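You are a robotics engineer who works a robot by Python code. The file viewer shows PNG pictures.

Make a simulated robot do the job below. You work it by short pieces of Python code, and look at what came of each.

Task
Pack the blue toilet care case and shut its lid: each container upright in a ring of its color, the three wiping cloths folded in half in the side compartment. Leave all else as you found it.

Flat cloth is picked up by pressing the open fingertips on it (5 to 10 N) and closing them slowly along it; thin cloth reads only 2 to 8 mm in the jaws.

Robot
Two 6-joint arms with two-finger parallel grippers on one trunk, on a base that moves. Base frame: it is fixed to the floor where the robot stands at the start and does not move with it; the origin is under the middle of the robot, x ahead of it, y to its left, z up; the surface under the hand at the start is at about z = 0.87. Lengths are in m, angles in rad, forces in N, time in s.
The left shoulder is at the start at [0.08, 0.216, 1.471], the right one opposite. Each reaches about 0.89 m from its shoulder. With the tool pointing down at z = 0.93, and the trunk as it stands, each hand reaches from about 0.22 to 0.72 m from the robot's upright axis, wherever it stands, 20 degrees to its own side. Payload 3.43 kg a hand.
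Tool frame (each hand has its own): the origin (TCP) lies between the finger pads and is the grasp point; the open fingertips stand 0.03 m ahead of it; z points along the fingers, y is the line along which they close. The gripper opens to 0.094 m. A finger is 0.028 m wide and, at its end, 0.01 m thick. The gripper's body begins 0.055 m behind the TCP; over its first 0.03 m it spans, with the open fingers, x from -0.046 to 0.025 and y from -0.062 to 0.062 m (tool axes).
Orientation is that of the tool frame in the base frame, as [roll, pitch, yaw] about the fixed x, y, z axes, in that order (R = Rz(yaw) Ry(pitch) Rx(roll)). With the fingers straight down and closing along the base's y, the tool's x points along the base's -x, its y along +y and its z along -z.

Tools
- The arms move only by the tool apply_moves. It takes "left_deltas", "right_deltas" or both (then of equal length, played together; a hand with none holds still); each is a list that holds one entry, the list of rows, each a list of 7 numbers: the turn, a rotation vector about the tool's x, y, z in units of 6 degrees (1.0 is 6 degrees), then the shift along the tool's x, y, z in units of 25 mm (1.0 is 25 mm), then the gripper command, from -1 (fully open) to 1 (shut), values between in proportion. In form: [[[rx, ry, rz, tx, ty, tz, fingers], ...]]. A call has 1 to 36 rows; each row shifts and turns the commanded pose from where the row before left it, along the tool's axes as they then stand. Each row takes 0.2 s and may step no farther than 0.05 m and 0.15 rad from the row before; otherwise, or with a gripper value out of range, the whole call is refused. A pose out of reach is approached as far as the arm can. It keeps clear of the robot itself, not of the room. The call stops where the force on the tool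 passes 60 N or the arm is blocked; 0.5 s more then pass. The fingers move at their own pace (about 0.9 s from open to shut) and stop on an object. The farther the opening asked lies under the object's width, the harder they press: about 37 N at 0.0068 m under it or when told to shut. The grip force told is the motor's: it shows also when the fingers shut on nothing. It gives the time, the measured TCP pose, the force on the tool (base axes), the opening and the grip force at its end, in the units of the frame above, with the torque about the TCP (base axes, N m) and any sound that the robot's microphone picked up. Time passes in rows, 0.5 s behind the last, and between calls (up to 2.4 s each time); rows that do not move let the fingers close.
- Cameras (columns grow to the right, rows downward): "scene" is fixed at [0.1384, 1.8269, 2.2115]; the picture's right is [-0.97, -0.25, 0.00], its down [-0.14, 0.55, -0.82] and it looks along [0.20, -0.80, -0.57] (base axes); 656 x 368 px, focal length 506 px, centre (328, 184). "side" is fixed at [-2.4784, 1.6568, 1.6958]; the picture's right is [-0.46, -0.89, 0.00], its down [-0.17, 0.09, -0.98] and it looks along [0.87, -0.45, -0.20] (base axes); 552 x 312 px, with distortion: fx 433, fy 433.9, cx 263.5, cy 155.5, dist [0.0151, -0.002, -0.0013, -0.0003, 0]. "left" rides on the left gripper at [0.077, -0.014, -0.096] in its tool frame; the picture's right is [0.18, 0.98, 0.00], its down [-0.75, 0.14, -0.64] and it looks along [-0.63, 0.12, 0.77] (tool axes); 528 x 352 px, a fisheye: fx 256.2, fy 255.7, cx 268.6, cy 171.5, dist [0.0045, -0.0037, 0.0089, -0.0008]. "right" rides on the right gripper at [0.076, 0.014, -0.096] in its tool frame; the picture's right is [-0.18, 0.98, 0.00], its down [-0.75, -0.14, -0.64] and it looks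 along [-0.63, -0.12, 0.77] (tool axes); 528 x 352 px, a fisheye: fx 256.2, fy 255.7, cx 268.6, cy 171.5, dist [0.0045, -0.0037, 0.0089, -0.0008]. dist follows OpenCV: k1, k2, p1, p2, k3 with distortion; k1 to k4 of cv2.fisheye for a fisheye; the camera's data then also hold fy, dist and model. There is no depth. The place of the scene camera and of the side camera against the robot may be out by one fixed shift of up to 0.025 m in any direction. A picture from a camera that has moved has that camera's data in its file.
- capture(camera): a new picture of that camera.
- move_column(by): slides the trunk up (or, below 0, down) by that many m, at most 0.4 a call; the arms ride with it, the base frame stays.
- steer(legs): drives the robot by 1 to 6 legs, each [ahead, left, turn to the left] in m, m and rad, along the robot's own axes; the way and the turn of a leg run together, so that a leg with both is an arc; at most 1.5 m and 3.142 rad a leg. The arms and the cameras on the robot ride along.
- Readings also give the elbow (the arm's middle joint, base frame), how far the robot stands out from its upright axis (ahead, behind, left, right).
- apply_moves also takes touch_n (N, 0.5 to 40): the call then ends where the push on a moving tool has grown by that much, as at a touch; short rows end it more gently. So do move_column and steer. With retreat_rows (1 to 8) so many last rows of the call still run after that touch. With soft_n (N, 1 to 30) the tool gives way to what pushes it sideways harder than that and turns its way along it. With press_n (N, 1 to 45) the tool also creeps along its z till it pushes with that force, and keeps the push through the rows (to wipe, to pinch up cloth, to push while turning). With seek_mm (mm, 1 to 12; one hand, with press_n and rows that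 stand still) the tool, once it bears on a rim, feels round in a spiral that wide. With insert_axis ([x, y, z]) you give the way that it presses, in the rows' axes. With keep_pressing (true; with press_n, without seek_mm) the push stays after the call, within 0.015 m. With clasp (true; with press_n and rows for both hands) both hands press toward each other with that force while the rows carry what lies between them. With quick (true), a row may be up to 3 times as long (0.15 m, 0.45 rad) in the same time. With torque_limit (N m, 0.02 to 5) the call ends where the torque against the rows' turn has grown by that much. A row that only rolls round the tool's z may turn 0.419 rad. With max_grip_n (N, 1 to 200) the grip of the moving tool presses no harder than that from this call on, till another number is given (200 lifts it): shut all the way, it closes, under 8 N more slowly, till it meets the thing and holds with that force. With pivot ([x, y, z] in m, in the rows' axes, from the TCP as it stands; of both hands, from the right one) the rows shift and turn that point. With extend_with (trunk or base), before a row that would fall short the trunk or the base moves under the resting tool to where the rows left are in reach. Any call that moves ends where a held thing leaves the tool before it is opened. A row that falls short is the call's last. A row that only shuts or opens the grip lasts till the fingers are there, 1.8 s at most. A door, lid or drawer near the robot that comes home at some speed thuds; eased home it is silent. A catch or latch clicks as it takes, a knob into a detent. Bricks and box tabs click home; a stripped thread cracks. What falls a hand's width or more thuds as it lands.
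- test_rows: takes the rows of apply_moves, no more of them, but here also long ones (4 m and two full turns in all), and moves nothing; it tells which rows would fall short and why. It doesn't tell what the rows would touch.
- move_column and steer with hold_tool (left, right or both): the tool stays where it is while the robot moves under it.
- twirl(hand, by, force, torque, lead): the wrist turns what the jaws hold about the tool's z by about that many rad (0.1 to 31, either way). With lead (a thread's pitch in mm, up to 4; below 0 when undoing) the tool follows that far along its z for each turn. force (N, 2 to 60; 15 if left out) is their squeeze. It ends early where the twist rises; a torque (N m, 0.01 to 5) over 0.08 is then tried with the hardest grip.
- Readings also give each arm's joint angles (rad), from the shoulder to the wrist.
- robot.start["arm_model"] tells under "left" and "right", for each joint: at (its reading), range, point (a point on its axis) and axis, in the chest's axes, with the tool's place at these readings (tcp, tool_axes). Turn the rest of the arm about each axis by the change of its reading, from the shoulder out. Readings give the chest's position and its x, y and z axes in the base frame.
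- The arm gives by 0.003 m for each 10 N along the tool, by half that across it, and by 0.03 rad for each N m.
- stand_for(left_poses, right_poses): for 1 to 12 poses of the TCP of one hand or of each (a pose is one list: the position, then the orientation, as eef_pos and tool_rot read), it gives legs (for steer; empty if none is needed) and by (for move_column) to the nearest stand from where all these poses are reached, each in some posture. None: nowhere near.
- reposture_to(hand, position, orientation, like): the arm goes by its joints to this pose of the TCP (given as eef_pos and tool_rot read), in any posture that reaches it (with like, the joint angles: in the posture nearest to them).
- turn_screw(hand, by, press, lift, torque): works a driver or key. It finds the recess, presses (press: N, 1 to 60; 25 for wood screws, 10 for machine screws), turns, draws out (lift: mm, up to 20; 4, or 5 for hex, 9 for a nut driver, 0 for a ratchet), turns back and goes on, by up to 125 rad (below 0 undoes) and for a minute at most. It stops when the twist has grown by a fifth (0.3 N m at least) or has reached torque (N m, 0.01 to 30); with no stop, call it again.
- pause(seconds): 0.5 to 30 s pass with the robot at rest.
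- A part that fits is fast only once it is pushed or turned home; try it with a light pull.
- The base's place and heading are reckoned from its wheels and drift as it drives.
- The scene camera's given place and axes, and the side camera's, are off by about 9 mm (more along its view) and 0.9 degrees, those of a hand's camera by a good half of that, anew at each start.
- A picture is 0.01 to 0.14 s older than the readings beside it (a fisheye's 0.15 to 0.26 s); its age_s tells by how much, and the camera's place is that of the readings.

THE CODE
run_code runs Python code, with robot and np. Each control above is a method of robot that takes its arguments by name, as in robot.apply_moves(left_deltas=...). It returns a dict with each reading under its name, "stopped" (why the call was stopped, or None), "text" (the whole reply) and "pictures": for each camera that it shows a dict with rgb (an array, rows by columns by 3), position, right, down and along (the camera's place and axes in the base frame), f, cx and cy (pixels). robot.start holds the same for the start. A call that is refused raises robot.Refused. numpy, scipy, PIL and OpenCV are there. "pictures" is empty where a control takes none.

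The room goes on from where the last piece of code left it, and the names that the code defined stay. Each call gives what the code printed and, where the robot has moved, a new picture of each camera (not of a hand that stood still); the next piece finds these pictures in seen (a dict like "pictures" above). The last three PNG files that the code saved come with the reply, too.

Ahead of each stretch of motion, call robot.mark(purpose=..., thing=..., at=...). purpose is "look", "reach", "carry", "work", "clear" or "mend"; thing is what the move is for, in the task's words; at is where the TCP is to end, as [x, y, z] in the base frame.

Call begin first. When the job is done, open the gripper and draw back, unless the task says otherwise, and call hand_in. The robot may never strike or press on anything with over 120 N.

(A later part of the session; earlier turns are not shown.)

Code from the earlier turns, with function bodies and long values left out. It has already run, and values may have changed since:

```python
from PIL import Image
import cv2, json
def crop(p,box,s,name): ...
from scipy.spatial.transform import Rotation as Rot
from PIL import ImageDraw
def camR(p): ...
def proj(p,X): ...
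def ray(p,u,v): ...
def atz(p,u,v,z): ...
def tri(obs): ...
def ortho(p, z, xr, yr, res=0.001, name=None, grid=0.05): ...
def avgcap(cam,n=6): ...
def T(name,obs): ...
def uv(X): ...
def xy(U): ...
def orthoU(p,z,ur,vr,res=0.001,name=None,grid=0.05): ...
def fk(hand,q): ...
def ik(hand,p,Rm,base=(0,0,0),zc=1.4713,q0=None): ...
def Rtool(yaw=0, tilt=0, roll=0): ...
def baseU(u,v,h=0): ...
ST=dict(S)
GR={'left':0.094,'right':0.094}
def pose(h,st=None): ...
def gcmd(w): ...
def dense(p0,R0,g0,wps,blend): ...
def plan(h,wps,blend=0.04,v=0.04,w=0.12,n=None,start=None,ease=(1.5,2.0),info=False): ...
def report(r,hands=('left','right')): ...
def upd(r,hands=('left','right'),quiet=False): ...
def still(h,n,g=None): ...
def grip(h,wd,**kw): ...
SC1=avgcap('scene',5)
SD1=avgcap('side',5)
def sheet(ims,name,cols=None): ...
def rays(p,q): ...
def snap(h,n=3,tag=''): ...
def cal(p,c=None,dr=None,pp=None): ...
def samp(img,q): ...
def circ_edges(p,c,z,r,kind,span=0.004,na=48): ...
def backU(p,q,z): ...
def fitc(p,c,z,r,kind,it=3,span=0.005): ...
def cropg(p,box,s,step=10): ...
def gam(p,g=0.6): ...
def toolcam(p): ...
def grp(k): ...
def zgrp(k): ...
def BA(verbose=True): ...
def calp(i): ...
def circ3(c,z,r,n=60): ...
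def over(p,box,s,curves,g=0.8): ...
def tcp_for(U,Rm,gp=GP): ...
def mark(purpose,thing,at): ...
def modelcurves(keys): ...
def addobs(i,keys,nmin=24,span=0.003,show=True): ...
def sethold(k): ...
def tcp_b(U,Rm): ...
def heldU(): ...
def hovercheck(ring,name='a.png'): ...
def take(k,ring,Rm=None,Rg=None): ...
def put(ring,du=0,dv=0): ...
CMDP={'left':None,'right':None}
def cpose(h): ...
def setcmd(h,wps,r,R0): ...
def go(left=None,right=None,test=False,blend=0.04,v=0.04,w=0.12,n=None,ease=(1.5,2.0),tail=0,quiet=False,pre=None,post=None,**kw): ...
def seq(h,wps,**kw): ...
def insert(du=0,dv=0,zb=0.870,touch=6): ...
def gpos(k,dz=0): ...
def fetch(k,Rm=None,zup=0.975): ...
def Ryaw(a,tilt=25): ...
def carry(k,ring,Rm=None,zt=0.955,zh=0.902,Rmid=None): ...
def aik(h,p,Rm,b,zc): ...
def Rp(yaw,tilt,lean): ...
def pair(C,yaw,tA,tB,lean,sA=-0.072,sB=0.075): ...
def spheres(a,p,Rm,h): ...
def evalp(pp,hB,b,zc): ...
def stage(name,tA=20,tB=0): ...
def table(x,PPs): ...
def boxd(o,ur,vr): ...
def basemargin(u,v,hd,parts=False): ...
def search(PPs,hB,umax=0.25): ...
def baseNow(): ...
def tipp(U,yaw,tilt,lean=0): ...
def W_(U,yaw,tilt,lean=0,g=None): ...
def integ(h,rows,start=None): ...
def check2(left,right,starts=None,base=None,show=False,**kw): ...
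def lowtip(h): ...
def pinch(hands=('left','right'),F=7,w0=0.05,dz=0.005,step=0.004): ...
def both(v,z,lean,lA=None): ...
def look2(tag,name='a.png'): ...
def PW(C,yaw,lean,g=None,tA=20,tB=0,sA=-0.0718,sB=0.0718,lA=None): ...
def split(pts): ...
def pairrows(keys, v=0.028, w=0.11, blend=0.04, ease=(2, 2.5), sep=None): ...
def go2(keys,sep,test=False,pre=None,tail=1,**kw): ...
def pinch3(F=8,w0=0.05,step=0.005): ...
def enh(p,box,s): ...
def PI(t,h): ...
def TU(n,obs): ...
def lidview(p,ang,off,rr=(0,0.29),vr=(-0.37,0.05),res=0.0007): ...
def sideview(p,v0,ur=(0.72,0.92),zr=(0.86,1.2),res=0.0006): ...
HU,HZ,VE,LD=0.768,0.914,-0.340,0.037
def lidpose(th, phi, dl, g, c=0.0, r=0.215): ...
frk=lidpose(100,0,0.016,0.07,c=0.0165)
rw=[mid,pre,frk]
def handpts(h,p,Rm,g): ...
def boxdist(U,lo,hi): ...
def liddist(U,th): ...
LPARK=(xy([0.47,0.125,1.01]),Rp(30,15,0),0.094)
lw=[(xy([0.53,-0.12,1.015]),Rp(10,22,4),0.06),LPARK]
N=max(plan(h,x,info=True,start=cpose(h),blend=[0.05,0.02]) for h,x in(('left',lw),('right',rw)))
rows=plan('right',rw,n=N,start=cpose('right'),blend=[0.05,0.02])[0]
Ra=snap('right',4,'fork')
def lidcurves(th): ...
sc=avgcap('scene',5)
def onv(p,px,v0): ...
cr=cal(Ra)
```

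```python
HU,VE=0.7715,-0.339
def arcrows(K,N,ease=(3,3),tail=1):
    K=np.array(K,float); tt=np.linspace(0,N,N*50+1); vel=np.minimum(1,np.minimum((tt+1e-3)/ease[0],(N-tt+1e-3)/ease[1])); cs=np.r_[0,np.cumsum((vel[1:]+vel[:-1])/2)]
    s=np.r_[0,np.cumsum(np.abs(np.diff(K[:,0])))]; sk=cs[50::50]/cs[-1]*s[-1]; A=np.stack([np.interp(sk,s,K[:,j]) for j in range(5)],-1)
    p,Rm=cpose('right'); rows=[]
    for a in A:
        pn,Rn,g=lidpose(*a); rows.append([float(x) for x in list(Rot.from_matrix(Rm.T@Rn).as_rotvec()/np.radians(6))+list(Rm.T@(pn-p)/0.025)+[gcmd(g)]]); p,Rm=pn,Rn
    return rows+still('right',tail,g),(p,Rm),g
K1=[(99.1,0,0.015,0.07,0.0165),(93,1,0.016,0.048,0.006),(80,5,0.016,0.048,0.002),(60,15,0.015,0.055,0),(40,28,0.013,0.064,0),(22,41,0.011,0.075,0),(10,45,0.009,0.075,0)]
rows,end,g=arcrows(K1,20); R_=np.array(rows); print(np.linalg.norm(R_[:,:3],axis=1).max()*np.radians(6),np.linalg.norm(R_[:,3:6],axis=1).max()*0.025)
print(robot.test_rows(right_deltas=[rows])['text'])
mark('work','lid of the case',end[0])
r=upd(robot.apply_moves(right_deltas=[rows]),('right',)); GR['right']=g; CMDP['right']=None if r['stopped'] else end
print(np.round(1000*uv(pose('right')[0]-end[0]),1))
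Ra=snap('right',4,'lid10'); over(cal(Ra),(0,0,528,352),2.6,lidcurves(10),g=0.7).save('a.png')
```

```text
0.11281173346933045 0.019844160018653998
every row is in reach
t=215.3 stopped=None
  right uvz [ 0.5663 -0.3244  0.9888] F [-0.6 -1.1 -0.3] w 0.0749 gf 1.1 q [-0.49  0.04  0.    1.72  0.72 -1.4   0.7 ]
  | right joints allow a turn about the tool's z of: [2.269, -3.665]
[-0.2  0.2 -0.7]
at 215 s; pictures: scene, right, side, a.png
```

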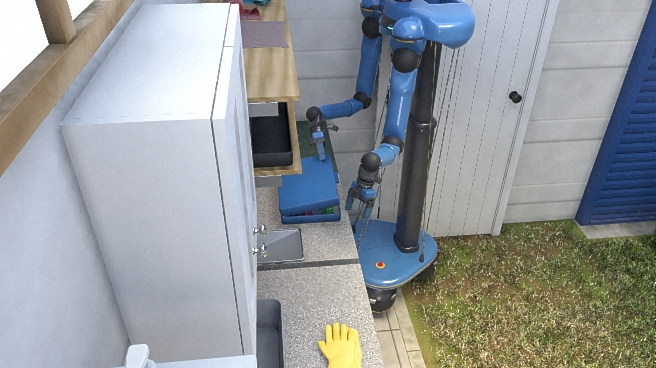

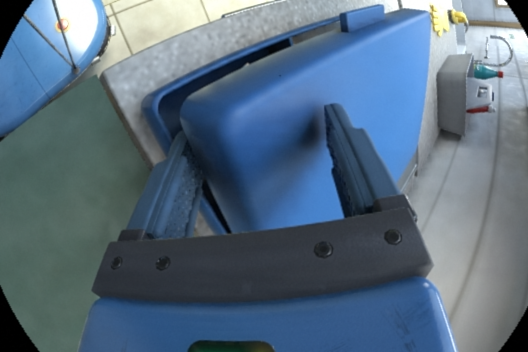

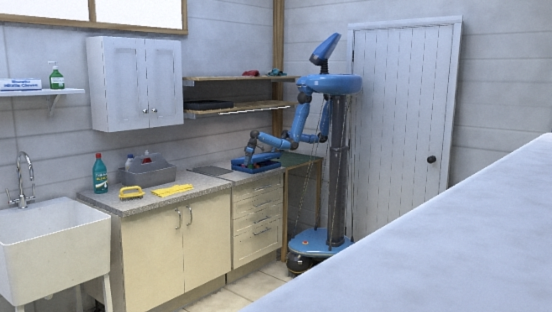

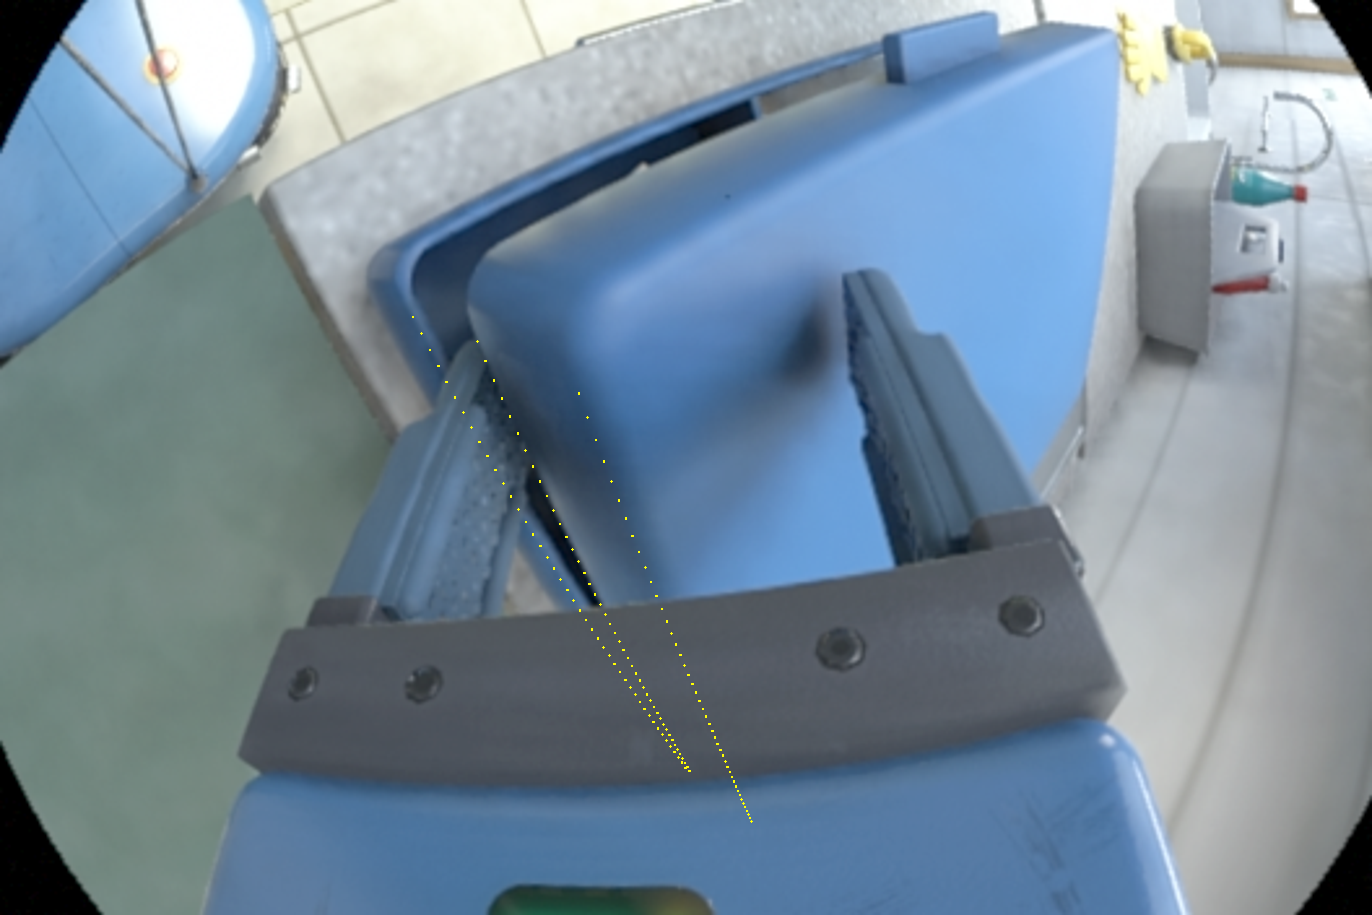

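```python
K2=[(10,45,0.009,0.075,0),(5.5,45,0.007,0.075,0),(3.2,45,0.004,0.075,0),(1.5,45,0.0015,0.075,0),(0.5,45,-0.002,0.075,0.001),(0,45,-0.005,0.075,0.003)]
def slowrows(K,ns):
    K=np.array(K,float); A=np.concatenate([np.linspace(K[i],K[i+1],n+1)[1:] for i,n in enumerate(ns)]); p,Rm=cpose('right'); rows=[]
    for a in A:
        pn,Rn,g=lidpose(*a); rows.append([float(x) for x in list(Rot.from_matrix(Rm.T@Rn).as_rotvec()/np.radians(6))+list(Rm.T@(pn-p)/0.025)+[gcmd(g)]]); p,Rm=pn,Rn
    return rows,(p,Rm)
rows,end=slowrows(K2,[3,2,2,2,1])
mark('work','lid of the case',end[0])
r=upd(robot.apply_moves(right_deltas=[rows]),('right',)); CMDP['right']=None if r['stopped'] else end
Ra=snap('right',4,'lid0'); over(cal(Ra),(0,0,528,352),2.6,lidcurves(0),g=0.7).save('a.png')
La=snap('left',4,'lid0'); crop(gam(La,0.8),(0,0,200,200),5,'b.png')
```

```text
t=217.8 stopped=None
  right uvz [ 0.5567 -0.3385  0.9635] F [0.7 0.3 2.7] w 0.0747 gf 0.1 q [-0.51 -0.06  0.    1.76  0.64 -1.23  0.58]
  | right joints allow a turn about the tool's z of: [2.443, -3.491]
  | heard: thud
at 218 s; pictures: scene, right, side, a.png, b.png
```

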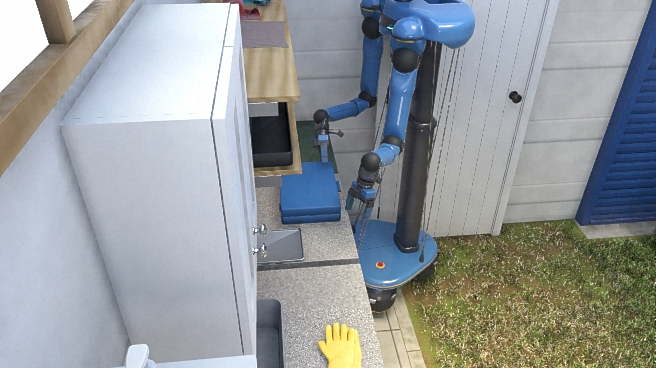

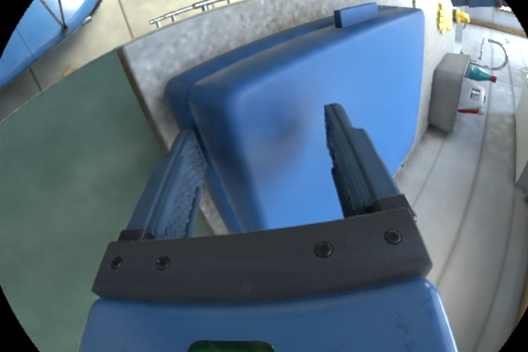

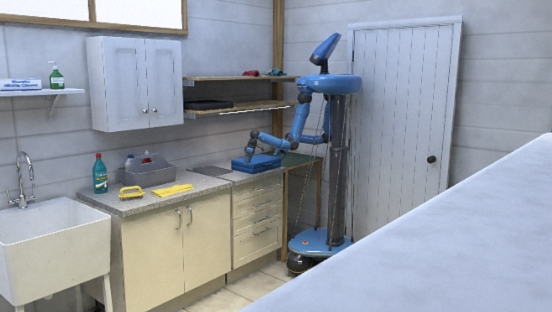

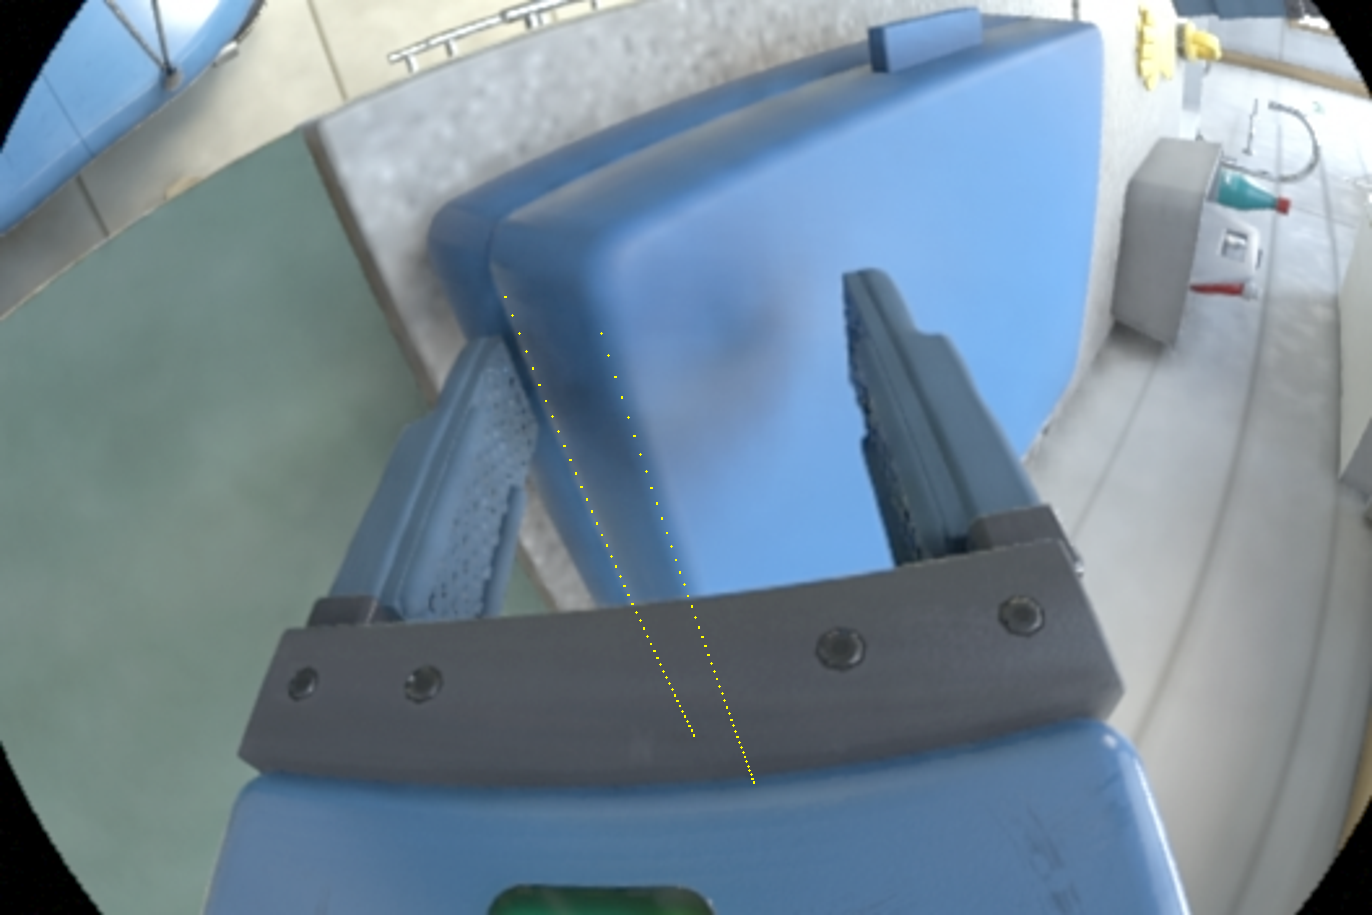

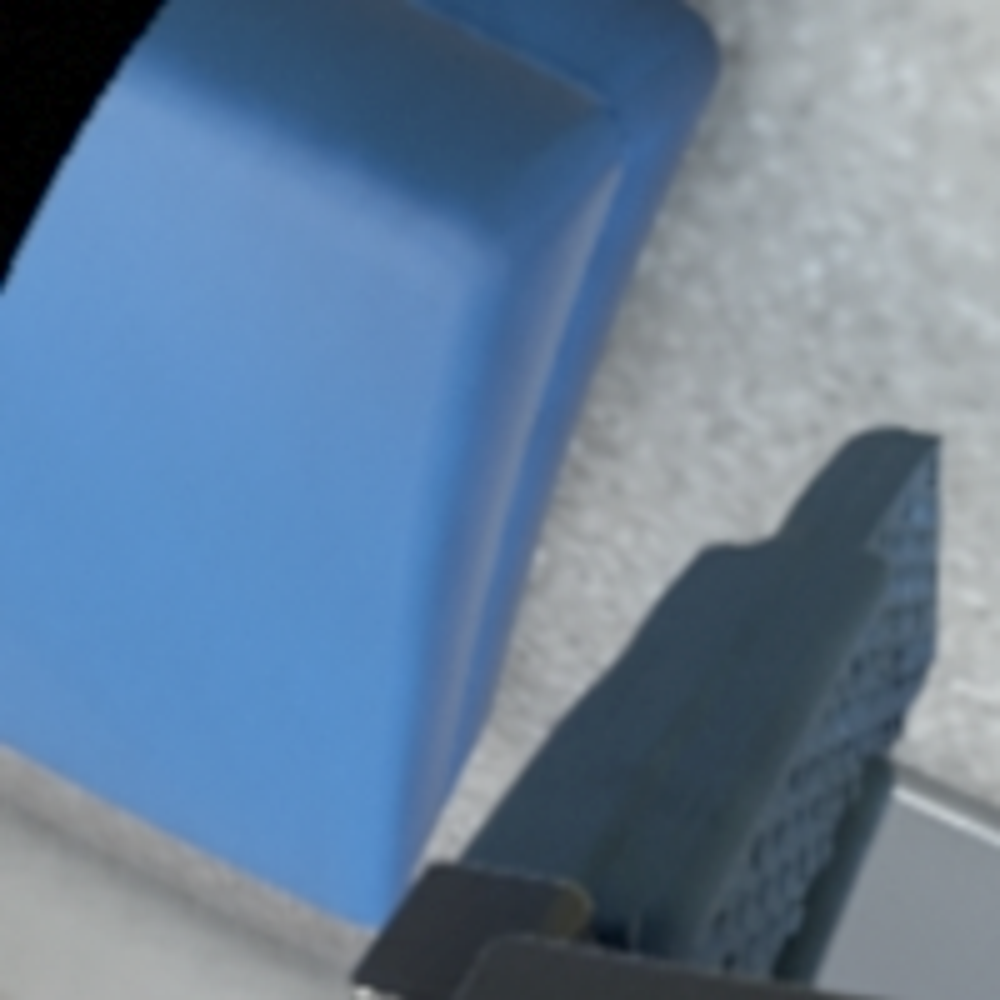

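```python
Ra=snap('right',6,'lid0'); La=snap('left',6,'lid0')
sheet([cropg(gam(Ra,0.6),(155,10,345,135),6,50),cropg(gam(La,0.6),(60,0,160,125),6,50)],'a.png')
def frontview(p,u0,vr=(-0.36,0.05),zr=(0.86,0.97),res=0.0004):
    vs=np.arange(vr[1],vr[0],-res); zs=np.arange(zr[1],zr[0],-res); Z_,V_=np.meshgrid(zs,vs,indexing='ij')
    q=proj(p,xy(np.stack([np.full_like(V_,u0),V_,Z_],-1))).astype(np.float32)-0.5
    I=Image.fromarray(cv2.remap(gam(p,0.6)['rgb'],q[...,0],q[...,1],cv2.INTER_CUBIC)); d=ImageDraw.Draw(I,'RGBA')
    for x in np.arange(zr[0],zr[1],0.01): y=(zr[1]-x)/res; d.line([(0,y),(I.width,y)],fill=(255,0,0,40)); d.text((2,y-11),'%.2f'%x,fill=(255,0,0,255))
    return I
sheet([frontview(cal(Ra),0.519),frontview(cal(La),0.519),sideview(cal(Ra),-0.339,(0.5,0.79),(0.86,0.97),0.0004),sideview(cal(La),0.023,(0.5,0.79),(0.86,0.97),0.0004)],'b.png',1)
```

```text
at 218 s; pictures: b.png
```

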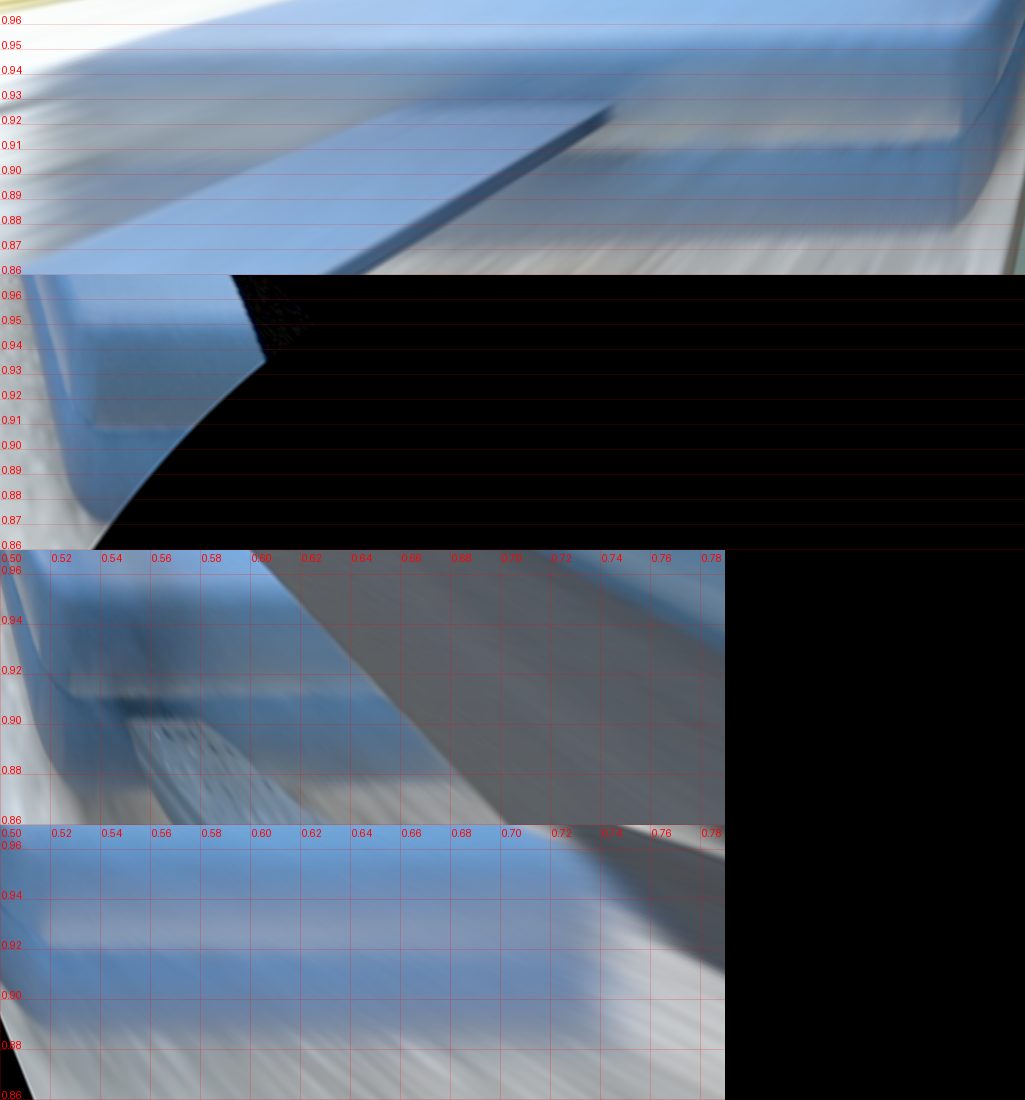

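```python
t,Rm=cpose('right'); e1=t-0.04*Rm[:,2]+[0,0,0.005]; e2=xy([0.53,-0.45,1.03])
mark('clear','lid of the case',e2)
r=go(right=[(e1,Rm,0.085),(e2,Rp(0,15,30),0.094)],blend=0.03,v=0.03,tail=1)
sc=avgcap('scene',5); sd=avgcap('side',5)
sheet([Image.fromarray(a['rgb']).crop((240,100,400,280)).resize((720,810),Image.BICUBIC) for a in(SC1,sc)],'a.png')
sheet([Image.fromarray(a['rgb']).crop((60,60,340,220)).resize((1120,640),Image.BICUBIC) for a in(SD1,sd)],'b.png',1)
print(ST['left_grip_width'],ST['right_grip_width'])
```

```text
t=219.5 stopped=None
  right uvz [ 0.5302 -0.4502  1.0302] F [-0.1  0.5  2.4] w 0.0917 gf 0.1 q [-0.49 -0.31  0.    2.28  0.24 -1.45  0.73]
  | right joints allow a turn about the tool's z of: [2.269, -3.665]
  err mm right [ 0.2 -0.2  0.2] rot mrad [-2.  4. -2.] 8 rows
0.0917 0.0917
at 220 s; pictures: scene, right, side, a.png, b.png
```

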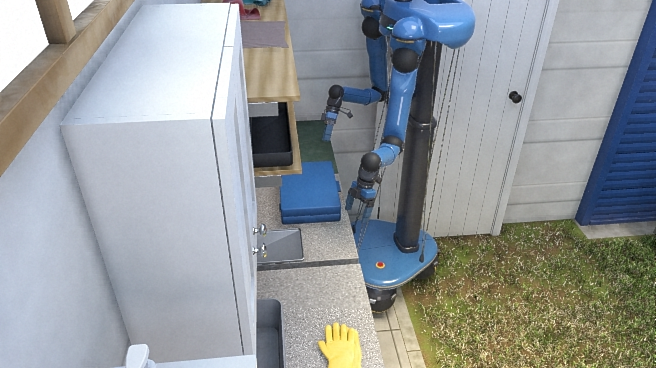

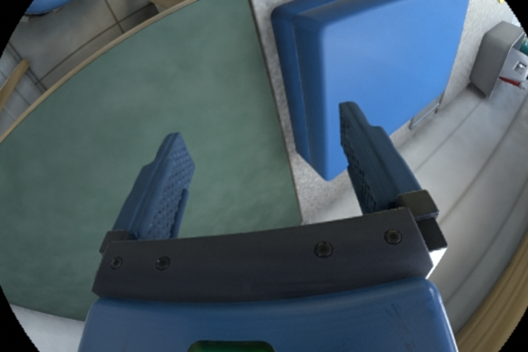

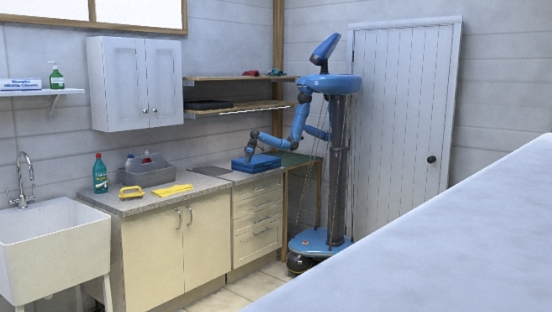

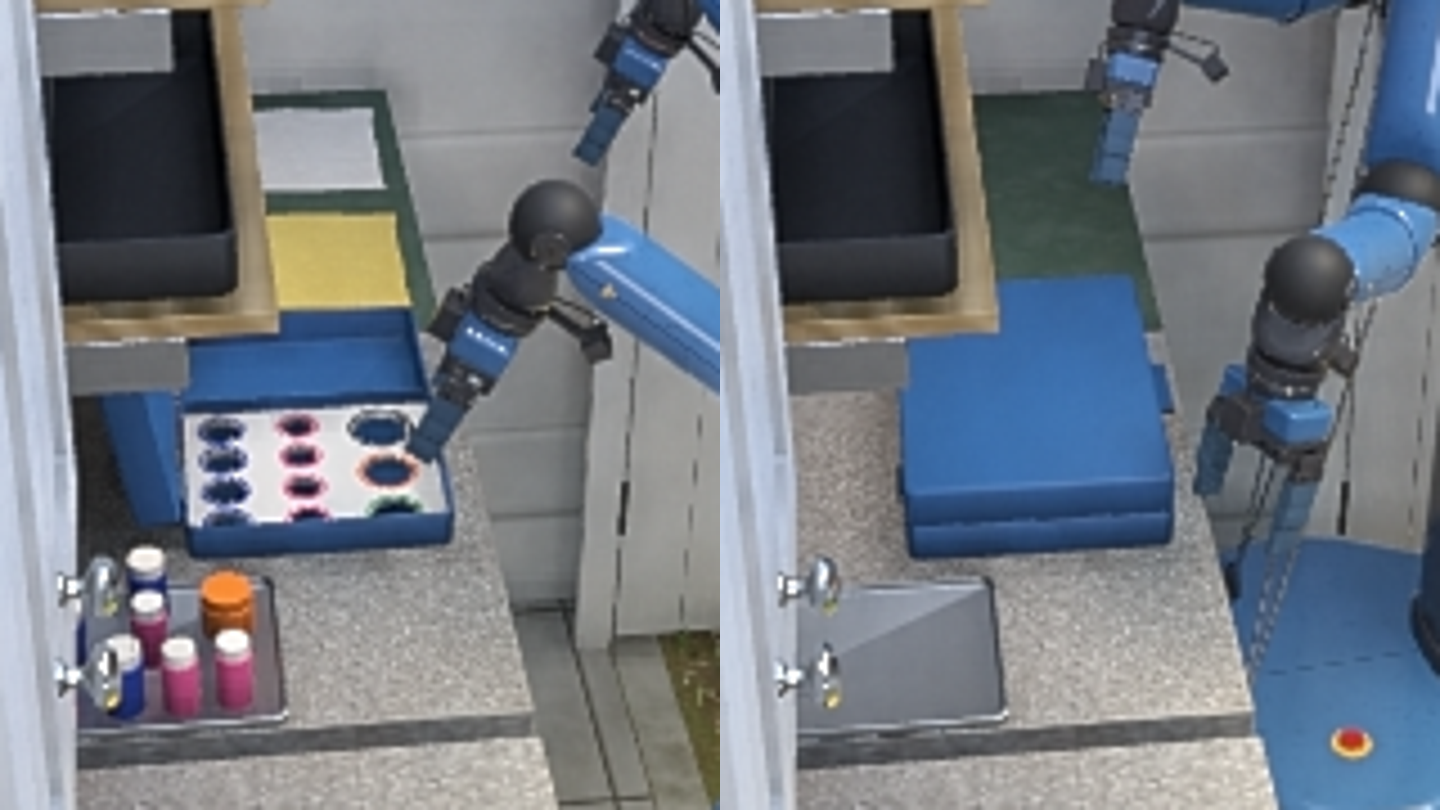

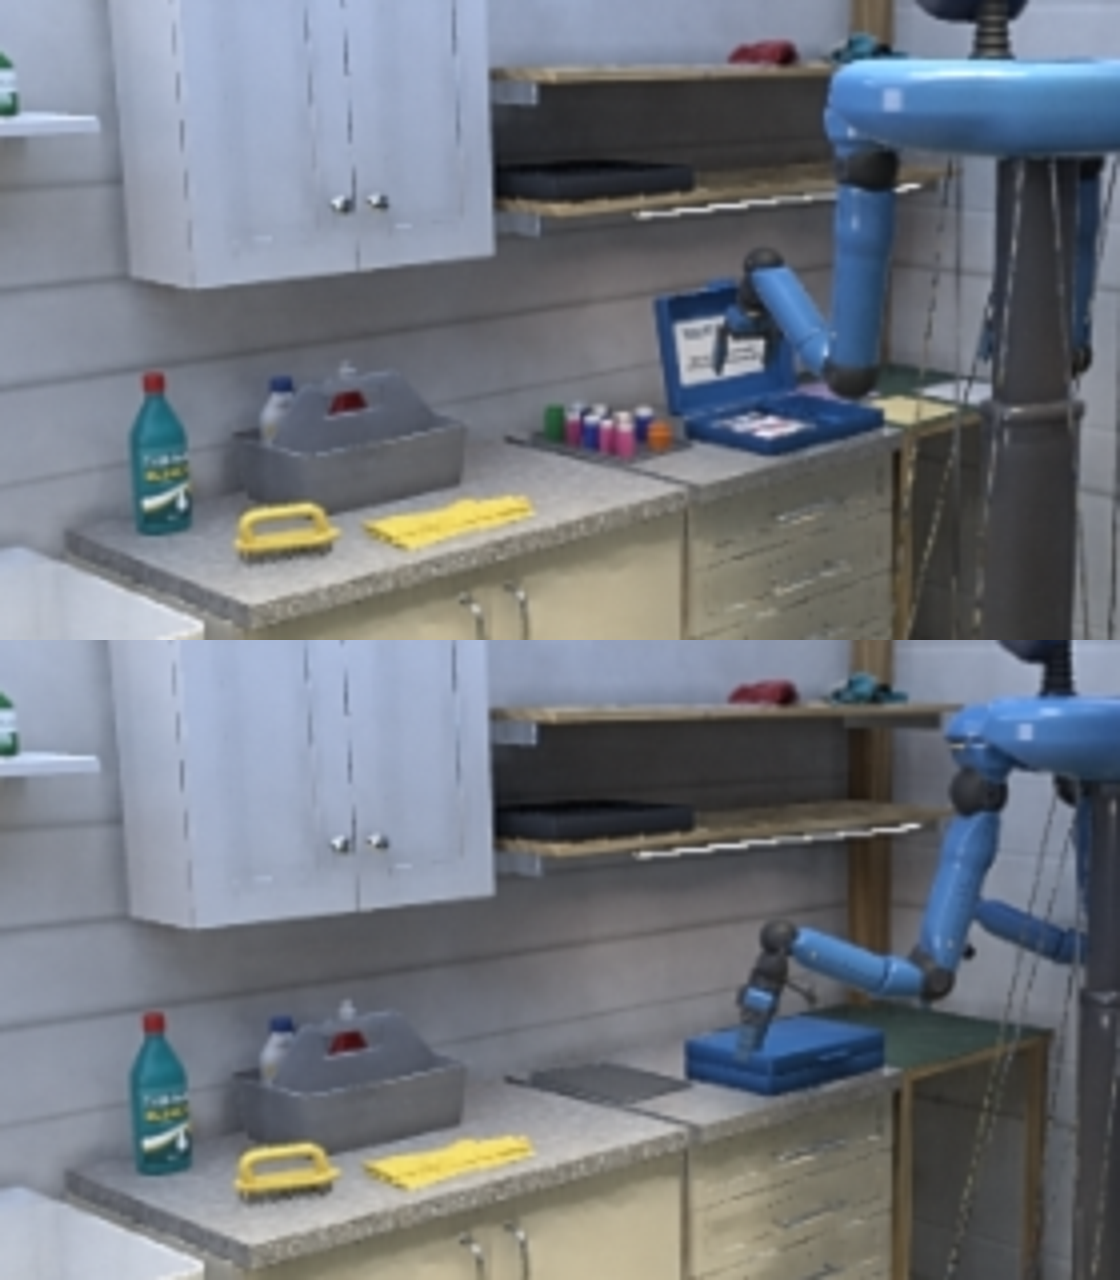

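Request:
hand_in()

```text
Handed in.
```

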